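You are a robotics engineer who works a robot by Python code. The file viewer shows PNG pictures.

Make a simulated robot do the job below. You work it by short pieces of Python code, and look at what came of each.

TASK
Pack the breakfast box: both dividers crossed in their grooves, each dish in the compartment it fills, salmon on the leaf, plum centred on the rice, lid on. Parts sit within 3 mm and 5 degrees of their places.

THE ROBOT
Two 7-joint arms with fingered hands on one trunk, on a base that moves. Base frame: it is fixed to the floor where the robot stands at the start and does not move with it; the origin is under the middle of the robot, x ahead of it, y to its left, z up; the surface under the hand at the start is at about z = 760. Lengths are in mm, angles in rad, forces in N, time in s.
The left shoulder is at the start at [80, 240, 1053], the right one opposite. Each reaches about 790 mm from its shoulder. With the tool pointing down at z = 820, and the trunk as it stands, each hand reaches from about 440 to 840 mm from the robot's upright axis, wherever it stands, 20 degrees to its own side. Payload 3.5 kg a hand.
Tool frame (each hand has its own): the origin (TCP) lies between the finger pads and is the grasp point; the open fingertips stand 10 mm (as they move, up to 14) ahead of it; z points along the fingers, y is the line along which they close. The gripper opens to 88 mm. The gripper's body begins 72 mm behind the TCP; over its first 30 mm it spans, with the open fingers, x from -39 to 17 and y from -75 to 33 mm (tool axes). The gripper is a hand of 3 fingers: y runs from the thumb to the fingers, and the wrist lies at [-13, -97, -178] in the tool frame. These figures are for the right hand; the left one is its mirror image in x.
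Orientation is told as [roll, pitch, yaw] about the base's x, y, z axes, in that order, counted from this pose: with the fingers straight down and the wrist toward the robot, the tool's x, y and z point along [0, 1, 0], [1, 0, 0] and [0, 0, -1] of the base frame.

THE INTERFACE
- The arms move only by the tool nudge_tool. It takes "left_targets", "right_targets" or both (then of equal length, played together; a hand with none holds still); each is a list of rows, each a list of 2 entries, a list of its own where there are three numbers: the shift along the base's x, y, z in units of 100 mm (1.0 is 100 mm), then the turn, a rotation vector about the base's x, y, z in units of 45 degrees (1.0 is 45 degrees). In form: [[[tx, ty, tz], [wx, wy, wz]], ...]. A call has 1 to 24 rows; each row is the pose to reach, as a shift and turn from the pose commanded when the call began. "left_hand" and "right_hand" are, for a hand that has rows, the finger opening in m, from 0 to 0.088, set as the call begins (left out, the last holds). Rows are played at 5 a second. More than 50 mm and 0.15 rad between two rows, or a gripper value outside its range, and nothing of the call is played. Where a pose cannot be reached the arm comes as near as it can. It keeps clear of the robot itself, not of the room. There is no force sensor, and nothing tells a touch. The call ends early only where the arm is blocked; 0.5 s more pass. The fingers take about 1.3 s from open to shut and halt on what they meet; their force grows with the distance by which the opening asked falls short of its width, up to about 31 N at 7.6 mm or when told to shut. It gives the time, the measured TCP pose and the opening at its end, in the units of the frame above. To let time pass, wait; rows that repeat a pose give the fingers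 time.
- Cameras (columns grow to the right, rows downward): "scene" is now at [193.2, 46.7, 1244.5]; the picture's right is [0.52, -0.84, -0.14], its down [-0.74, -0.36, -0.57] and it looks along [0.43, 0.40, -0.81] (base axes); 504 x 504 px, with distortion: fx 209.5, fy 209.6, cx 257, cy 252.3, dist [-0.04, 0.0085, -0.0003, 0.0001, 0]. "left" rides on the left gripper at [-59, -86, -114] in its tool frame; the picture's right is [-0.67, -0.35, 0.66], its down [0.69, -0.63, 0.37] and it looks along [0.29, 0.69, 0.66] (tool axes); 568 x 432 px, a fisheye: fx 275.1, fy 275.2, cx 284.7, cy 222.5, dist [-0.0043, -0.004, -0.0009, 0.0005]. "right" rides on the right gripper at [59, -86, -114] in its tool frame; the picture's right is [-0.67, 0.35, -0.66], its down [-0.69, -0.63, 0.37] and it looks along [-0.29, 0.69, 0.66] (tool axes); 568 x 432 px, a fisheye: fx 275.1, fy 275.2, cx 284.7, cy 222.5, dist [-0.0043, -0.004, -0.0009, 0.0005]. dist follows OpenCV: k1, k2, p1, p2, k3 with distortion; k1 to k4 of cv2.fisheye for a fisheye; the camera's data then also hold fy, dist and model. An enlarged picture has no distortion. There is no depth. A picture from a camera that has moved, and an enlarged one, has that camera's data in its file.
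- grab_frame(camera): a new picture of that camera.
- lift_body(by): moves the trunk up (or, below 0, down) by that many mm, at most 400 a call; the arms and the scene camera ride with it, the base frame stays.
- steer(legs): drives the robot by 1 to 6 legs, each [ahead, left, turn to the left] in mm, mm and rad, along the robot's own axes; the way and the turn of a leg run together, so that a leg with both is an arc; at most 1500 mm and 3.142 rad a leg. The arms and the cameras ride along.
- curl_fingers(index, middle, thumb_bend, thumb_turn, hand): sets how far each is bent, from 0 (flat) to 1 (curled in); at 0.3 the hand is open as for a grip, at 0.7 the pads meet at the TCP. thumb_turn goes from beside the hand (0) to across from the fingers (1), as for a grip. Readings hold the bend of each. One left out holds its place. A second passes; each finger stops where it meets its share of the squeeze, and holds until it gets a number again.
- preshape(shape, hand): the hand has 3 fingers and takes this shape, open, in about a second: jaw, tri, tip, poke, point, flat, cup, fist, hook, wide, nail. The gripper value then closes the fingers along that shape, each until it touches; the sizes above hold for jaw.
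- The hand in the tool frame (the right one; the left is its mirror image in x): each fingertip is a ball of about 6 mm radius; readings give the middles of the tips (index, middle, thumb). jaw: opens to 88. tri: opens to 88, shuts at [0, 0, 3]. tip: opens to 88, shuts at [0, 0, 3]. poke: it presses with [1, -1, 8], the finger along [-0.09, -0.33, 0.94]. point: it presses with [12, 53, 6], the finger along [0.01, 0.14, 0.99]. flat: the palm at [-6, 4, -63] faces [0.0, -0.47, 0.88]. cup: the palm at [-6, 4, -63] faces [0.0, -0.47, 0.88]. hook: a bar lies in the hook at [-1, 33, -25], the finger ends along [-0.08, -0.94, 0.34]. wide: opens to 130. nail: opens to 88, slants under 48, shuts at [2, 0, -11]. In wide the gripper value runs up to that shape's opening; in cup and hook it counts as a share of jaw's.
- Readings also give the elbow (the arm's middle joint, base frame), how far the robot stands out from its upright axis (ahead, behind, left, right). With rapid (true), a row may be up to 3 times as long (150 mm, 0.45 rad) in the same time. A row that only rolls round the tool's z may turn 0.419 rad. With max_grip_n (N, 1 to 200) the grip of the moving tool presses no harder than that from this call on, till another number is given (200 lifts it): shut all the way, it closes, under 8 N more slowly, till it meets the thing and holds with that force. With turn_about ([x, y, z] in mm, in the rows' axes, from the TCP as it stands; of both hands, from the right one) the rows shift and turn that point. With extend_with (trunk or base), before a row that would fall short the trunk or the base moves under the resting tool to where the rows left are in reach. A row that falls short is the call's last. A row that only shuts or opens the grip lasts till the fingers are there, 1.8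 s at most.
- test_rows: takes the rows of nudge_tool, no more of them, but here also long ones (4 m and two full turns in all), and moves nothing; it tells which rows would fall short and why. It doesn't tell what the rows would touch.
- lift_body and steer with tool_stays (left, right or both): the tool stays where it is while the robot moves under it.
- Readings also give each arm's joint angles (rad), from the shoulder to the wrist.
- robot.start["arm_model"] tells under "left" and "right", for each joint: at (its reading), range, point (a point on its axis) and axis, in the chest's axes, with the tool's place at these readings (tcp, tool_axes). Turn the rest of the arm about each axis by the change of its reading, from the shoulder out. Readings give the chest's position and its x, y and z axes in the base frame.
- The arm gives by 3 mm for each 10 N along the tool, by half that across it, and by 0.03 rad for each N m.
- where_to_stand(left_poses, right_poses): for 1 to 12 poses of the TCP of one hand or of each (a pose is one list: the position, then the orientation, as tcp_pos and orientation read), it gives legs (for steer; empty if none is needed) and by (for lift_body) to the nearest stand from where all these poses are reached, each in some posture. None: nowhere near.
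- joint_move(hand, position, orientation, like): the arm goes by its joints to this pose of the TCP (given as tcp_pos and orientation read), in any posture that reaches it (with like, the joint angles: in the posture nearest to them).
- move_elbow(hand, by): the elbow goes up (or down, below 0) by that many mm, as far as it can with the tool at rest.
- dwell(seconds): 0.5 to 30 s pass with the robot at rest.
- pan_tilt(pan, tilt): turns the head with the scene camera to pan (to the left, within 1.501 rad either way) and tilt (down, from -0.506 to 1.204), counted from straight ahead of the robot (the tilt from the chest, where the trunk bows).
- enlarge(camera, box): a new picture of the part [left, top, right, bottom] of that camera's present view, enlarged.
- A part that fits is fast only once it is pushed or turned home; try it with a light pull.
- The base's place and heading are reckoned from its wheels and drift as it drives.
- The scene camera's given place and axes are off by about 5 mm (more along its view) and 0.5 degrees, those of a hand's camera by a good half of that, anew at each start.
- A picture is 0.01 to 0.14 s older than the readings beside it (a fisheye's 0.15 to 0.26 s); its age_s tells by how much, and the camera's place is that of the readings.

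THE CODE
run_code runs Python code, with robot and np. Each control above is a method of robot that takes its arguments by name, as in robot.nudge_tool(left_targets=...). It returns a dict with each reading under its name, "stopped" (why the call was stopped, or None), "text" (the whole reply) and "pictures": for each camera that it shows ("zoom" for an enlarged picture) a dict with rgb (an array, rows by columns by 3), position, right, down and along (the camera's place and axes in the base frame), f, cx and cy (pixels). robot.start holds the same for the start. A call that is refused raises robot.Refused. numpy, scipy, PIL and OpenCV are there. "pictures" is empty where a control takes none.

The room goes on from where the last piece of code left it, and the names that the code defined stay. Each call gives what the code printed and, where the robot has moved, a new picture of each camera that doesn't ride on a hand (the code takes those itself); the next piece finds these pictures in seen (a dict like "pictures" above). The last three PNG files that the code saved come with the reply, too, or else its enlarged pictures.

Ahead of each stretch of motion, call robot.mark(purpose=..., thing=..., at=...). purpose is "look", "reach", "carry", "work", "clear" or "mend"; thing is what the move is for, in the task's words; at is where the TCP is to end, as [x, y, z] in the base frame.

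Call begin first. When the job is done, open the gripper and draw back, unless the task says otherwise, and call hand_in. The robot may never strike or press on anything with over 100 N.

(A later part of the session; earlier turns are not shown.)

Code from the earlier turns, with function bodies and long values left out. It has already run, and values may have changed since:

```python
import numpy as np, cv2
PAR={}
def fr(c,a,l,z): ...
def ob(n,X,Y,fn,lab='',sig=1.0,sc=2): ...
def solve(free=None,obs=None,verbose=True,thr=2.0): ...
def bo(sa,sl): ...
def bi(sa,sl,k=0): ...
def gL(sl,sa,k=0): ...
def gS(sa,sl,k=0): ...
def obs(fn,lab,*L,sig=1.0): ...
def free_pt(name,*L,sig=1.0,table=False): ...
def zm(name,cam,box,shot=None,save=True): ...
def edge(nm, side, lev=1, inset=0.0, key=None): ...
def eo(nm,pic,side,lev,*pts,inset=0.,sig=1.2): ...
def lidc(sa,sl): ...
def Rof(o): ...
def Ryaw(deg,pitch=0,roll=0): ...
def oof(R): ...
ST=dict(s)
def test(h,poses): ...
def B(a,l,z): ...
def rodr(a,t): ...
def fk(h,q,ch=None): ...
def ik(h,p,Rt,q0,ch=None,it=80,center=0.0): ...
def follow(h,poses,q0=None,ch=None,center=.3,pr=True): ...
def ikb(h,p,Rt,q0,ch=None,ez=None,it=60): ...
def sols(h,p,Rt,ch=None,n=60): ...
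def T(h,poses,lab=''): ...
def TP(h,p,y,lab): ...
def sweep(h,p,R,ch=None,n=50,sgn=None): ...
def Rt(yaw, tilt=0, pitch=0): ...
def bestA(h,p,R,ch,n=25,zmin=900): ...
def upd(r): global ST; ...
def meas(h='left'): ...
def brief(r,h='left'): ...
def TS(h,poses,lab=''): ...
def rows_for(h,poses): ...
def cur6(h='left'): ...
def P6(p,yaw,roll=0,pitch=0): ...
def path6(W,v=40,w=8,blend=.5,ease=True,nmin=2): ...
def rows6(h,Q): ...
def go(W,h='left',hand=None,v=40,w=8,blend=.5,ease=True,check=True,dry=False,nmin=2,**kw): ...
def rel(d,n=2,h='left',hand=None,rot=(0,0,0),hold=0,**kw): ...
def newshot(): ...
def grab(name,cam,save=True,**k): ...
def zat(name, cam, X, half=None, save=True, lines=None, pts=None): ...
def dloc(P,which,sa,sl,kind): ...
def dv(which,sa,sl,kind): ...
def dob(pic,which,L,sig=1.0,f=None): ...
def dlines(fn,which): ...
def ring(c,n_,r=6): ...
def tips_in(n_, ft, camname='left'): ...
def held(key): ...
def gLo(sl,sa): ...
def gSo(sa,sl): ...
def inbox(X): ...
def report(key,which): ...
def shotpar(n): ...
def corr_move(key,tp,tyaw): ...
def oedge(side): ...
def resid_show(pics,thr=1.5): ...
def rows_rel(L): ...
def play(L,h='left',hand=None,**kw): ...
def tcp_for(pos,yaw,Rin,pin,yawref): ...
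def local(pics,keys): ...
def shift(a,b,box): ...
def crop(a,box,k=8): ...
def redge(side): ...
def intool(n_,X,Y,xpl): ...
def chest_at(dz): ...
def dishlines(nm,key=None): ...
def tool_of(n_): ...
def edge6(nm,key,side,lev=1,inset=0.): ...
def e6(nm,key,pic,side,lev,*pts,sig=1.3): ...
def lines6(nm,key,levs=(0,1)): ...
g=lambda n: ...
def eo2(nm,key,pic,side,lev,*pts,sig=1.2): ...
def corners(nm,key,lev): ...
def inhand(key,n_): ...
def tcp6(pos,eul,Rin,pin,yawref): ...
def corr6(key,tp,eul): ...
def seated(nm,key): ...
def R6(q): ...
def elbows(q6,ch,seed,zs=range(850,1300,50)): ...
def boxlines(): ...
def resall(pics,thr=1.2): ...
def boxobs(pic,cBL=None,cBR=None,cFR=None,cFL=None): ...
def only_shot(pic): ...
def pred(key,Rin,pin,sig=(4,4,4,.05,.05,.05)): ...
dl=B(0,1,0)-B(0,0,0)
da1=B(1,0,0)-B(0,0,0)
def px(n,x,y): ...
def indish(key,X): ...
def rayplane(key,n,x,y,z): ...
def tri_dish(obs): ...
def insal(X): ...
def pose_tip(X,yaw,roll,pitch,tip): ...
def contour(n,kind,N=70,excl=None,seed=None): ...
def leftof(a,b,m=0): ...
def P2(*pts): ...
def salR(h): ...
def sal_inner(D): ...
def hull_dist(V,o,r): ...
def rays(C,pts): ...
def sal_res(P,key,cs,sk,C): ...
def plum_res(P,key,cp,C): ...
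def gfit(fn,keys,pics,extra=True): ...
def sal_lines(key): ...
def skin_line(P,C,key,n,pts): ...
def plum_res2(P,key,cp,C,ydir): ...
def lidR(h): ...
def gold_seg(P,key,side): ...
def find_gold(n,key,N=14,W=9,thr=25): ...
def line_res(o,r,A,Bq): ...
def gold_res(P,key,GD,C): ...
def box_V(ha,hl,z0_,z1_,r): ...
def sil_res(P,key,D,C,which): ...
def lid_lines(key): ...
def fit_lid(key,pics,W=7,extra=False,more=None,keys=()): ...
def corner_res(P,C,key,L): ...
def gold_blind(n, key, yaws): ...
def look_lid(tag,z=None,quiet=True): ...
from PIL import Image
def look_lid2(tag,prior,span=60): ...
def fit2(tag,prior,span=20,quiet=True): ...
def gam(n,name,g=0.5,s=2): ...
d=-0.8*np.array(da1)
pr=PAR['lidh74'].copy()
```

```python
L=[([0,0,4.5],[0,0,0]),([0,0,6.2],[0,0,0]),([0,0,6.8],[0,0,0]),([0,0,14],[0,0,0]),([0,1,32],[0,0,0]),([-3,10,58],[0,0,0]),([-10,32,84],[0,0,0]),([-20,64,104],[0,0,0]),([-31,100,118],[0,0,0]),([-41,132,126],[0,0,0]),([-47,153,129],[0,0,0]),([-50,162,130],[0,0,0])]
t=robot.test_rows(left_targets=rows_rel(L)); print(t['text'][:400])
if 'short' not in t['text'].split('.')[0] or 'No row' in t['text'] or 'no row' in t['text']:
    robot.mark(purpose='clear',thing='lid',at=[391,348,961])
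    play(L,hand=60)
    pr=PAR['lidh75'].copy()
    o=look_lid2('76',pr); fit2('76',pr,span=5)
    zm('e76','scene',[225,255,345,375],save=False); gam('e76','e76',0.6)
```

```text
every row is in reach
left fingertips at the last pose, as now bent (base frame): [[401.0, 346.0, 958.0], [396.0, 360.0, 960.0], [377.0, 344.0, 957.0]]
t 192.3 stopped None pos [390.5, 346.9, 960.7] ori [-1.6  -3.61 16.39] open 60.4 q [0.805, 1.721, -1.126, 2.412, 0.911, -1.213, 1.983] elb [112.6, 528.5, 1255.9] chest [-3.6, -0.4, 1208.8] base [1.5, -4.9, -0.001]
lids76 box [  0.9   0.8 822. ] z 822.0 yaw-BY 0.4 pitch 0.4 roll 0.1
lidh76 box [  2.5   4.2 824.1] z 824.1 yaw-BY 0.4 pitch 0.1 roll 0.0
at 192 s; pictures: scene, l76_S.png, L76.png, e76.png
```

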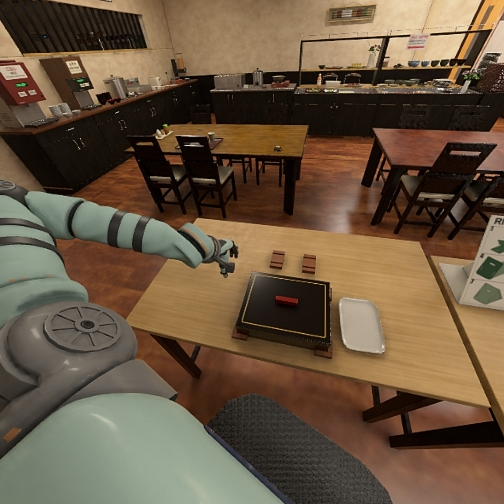

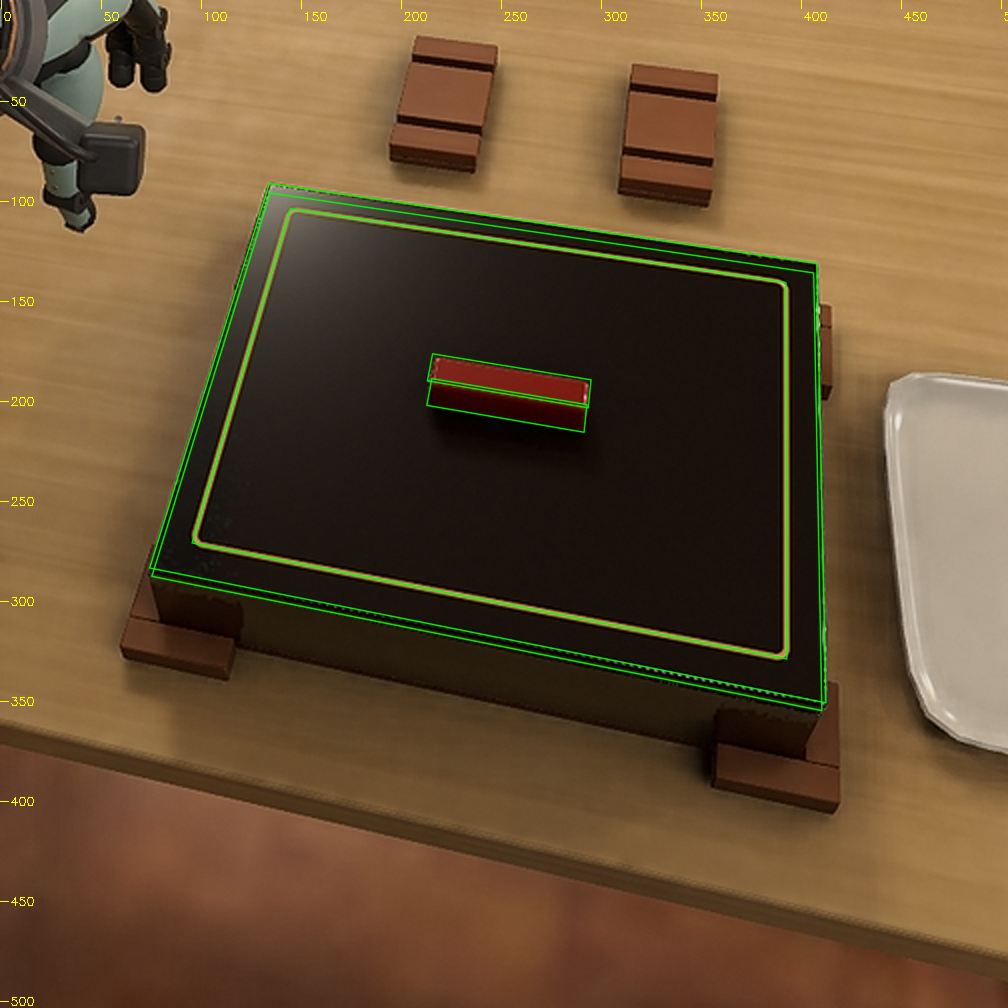

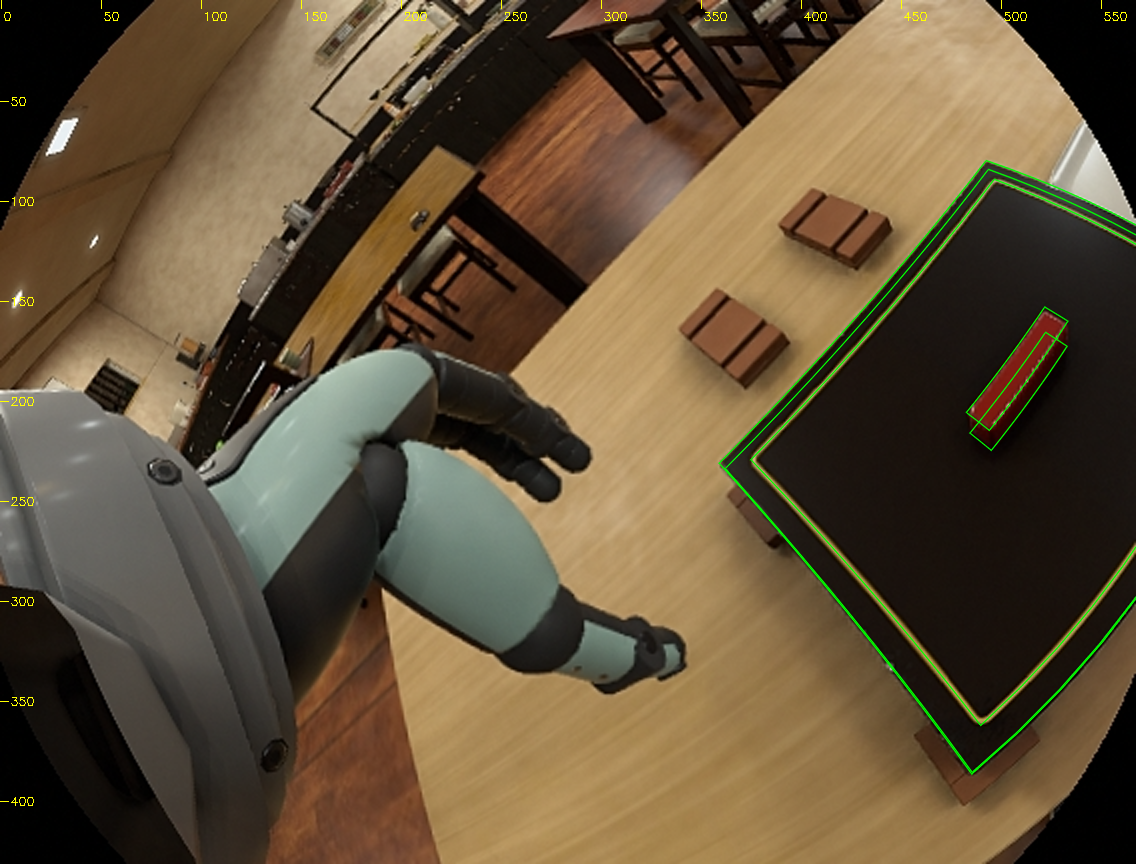

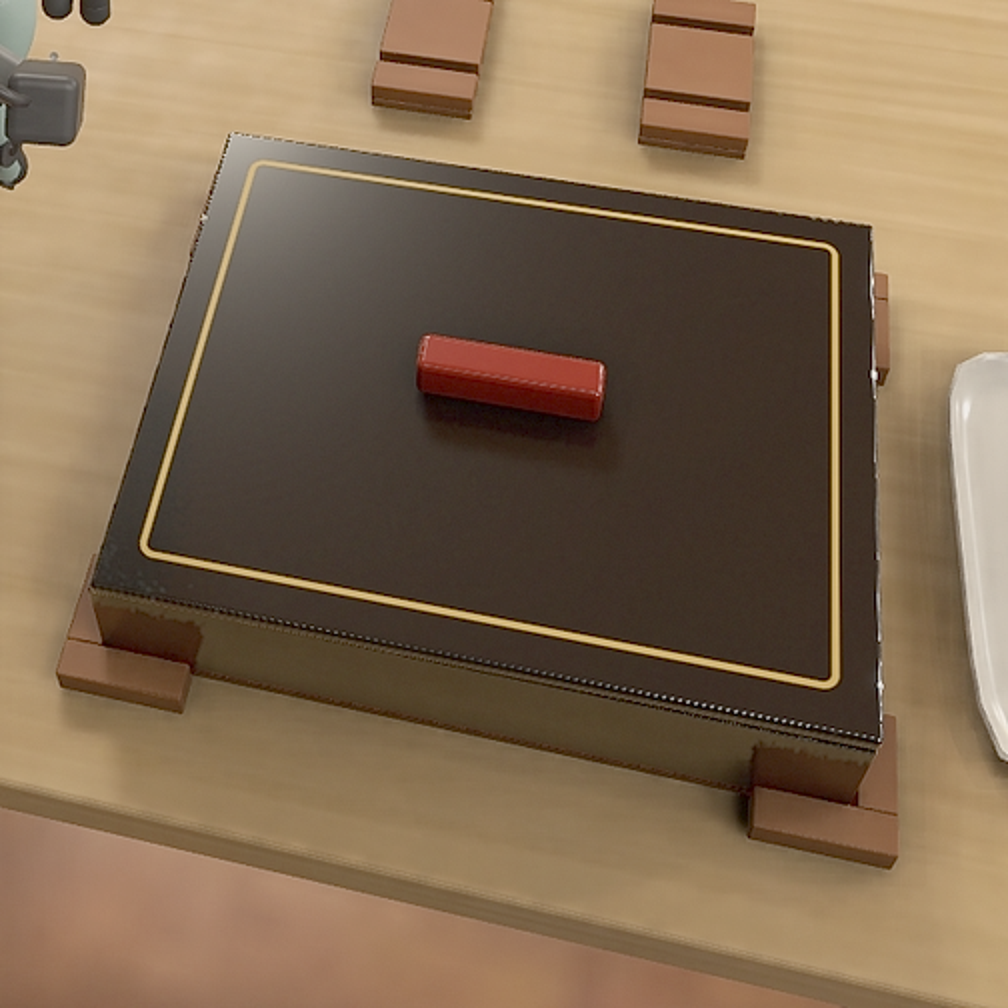

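```python
zm('fin','scene',[125,175,445,420],save=False); gam('fin','fin',0.8)
Image.fromarray(robot.start['pictures']['scene']['rgb']).resize((1008,1008),Image.LANCZOS).save('/tmp/start.png')
r=robot.grab_frame(camera='right'); Image.fromarray(r['pictures']['right']['rgb']).resize((1136,864),Image.LANCZOS).save('/tmp/rightcam.png')
```

```text
at 192 s; pictures: fin.png, start.png, rightcam.png
```

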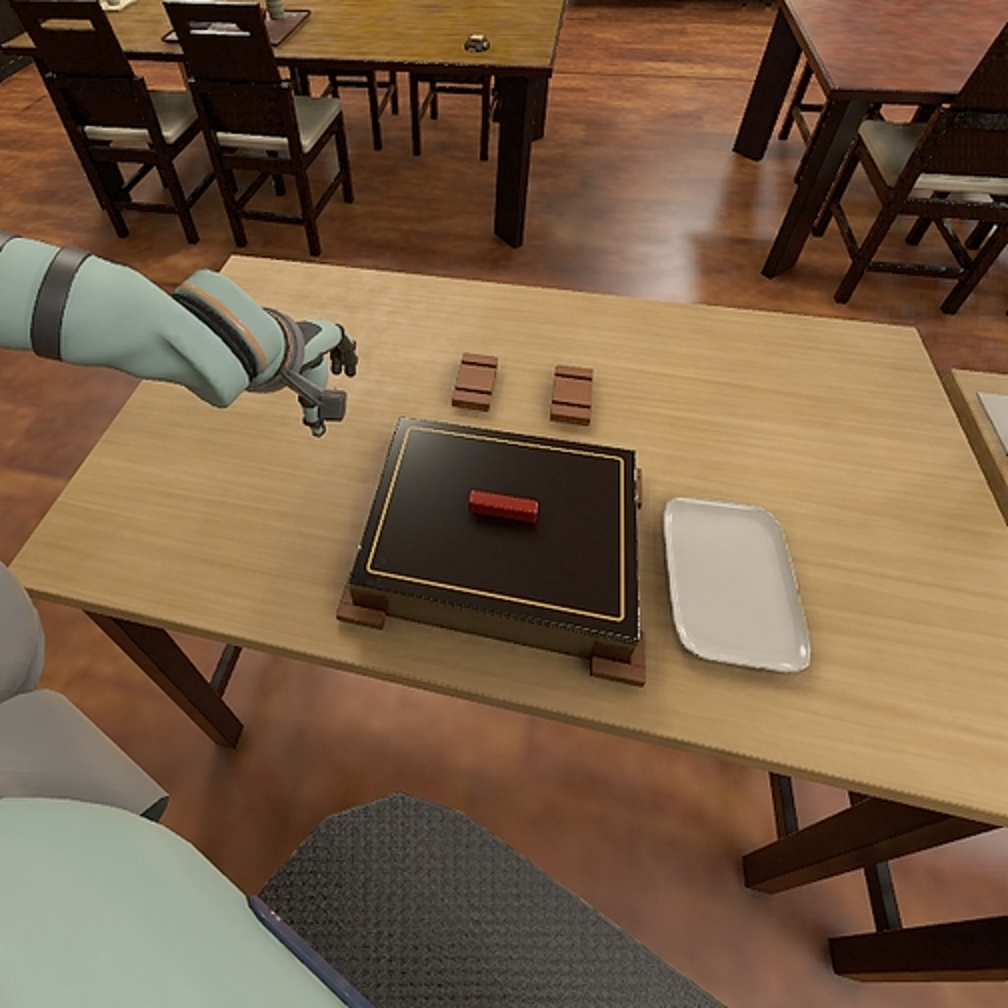

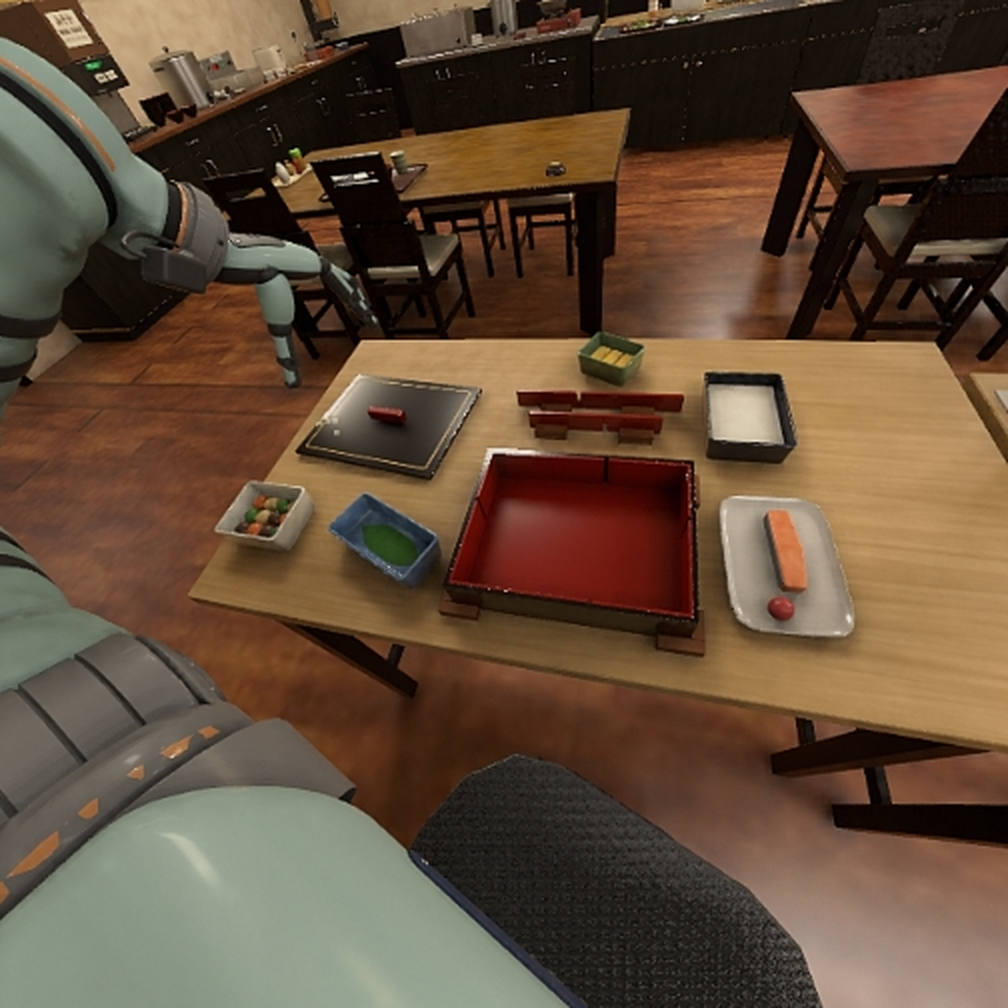

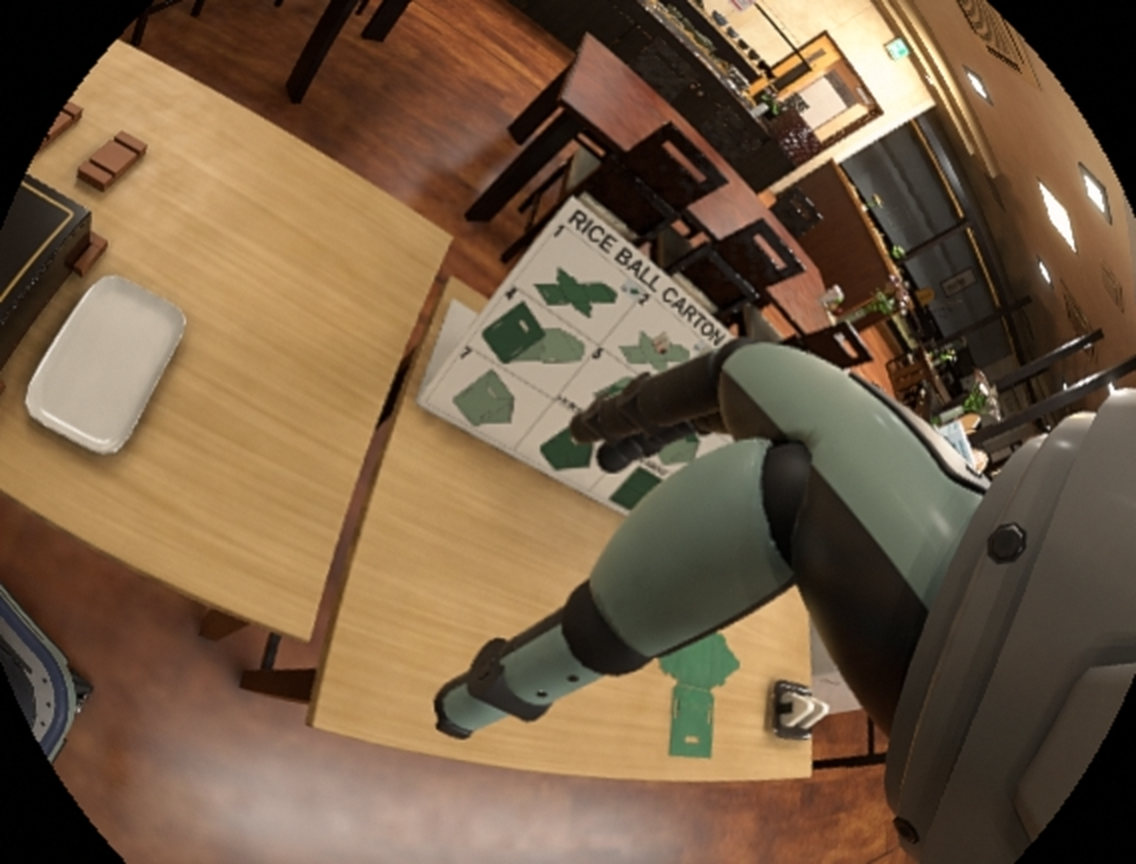

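```python
r=robot.enlarge(camera='right',box=[0,85,75,185]); im=r['pictures']['zoom']['rgb'].astype(np.float32)/255
Image.fromarray((255*im**0.5).astype(np.uint8)).resize((im.shape[1]*2,im.shape[0]*2),Image.BICUBIC).save('/tmp/seamR.png')
```

```text
at 192 s; pictures: seamR.png
```

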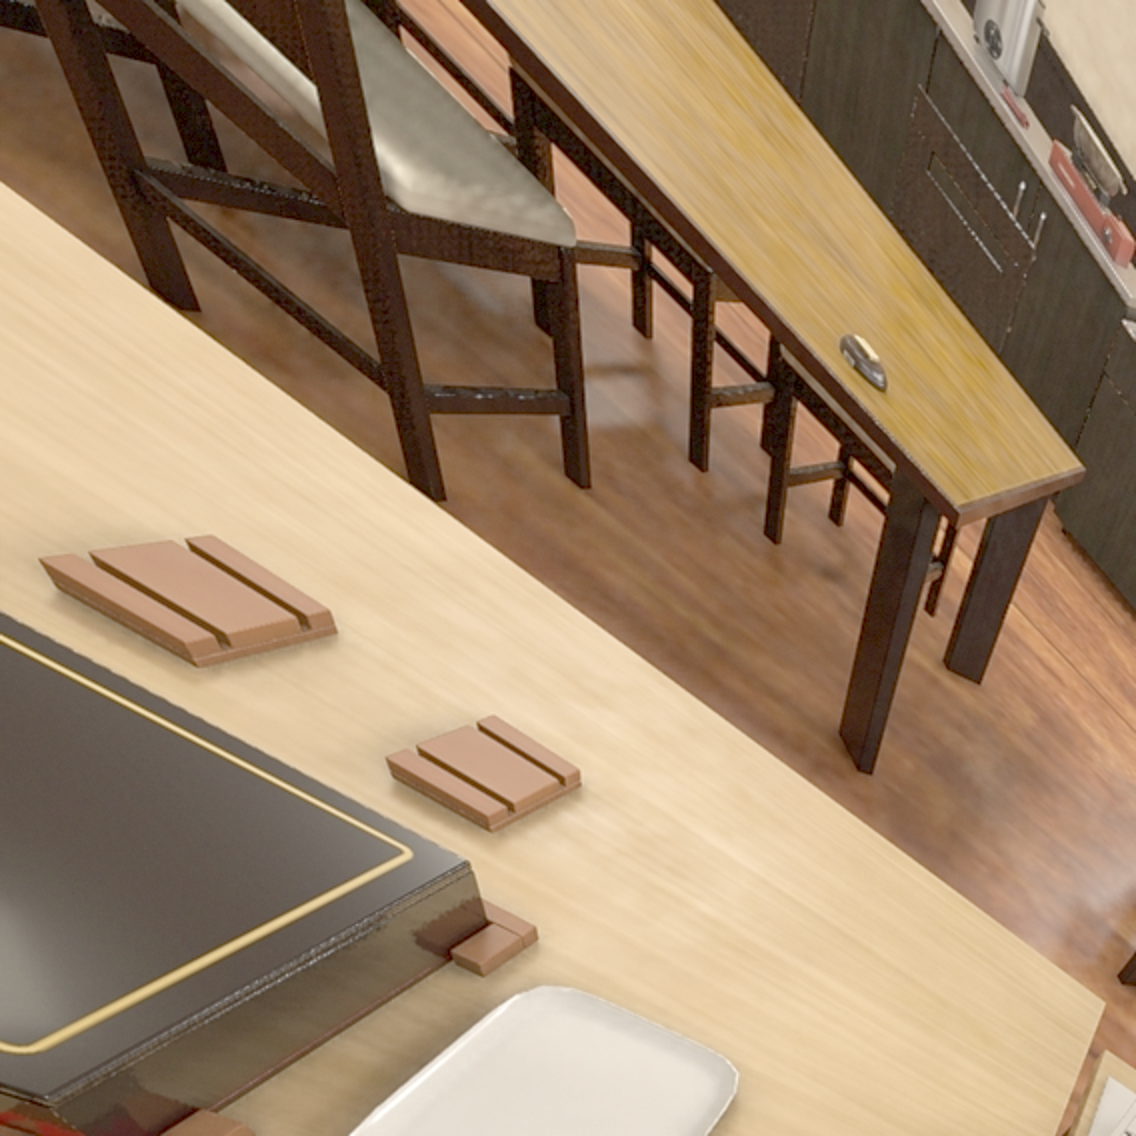

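Request:
hand_in()

```text
Handed in.
```

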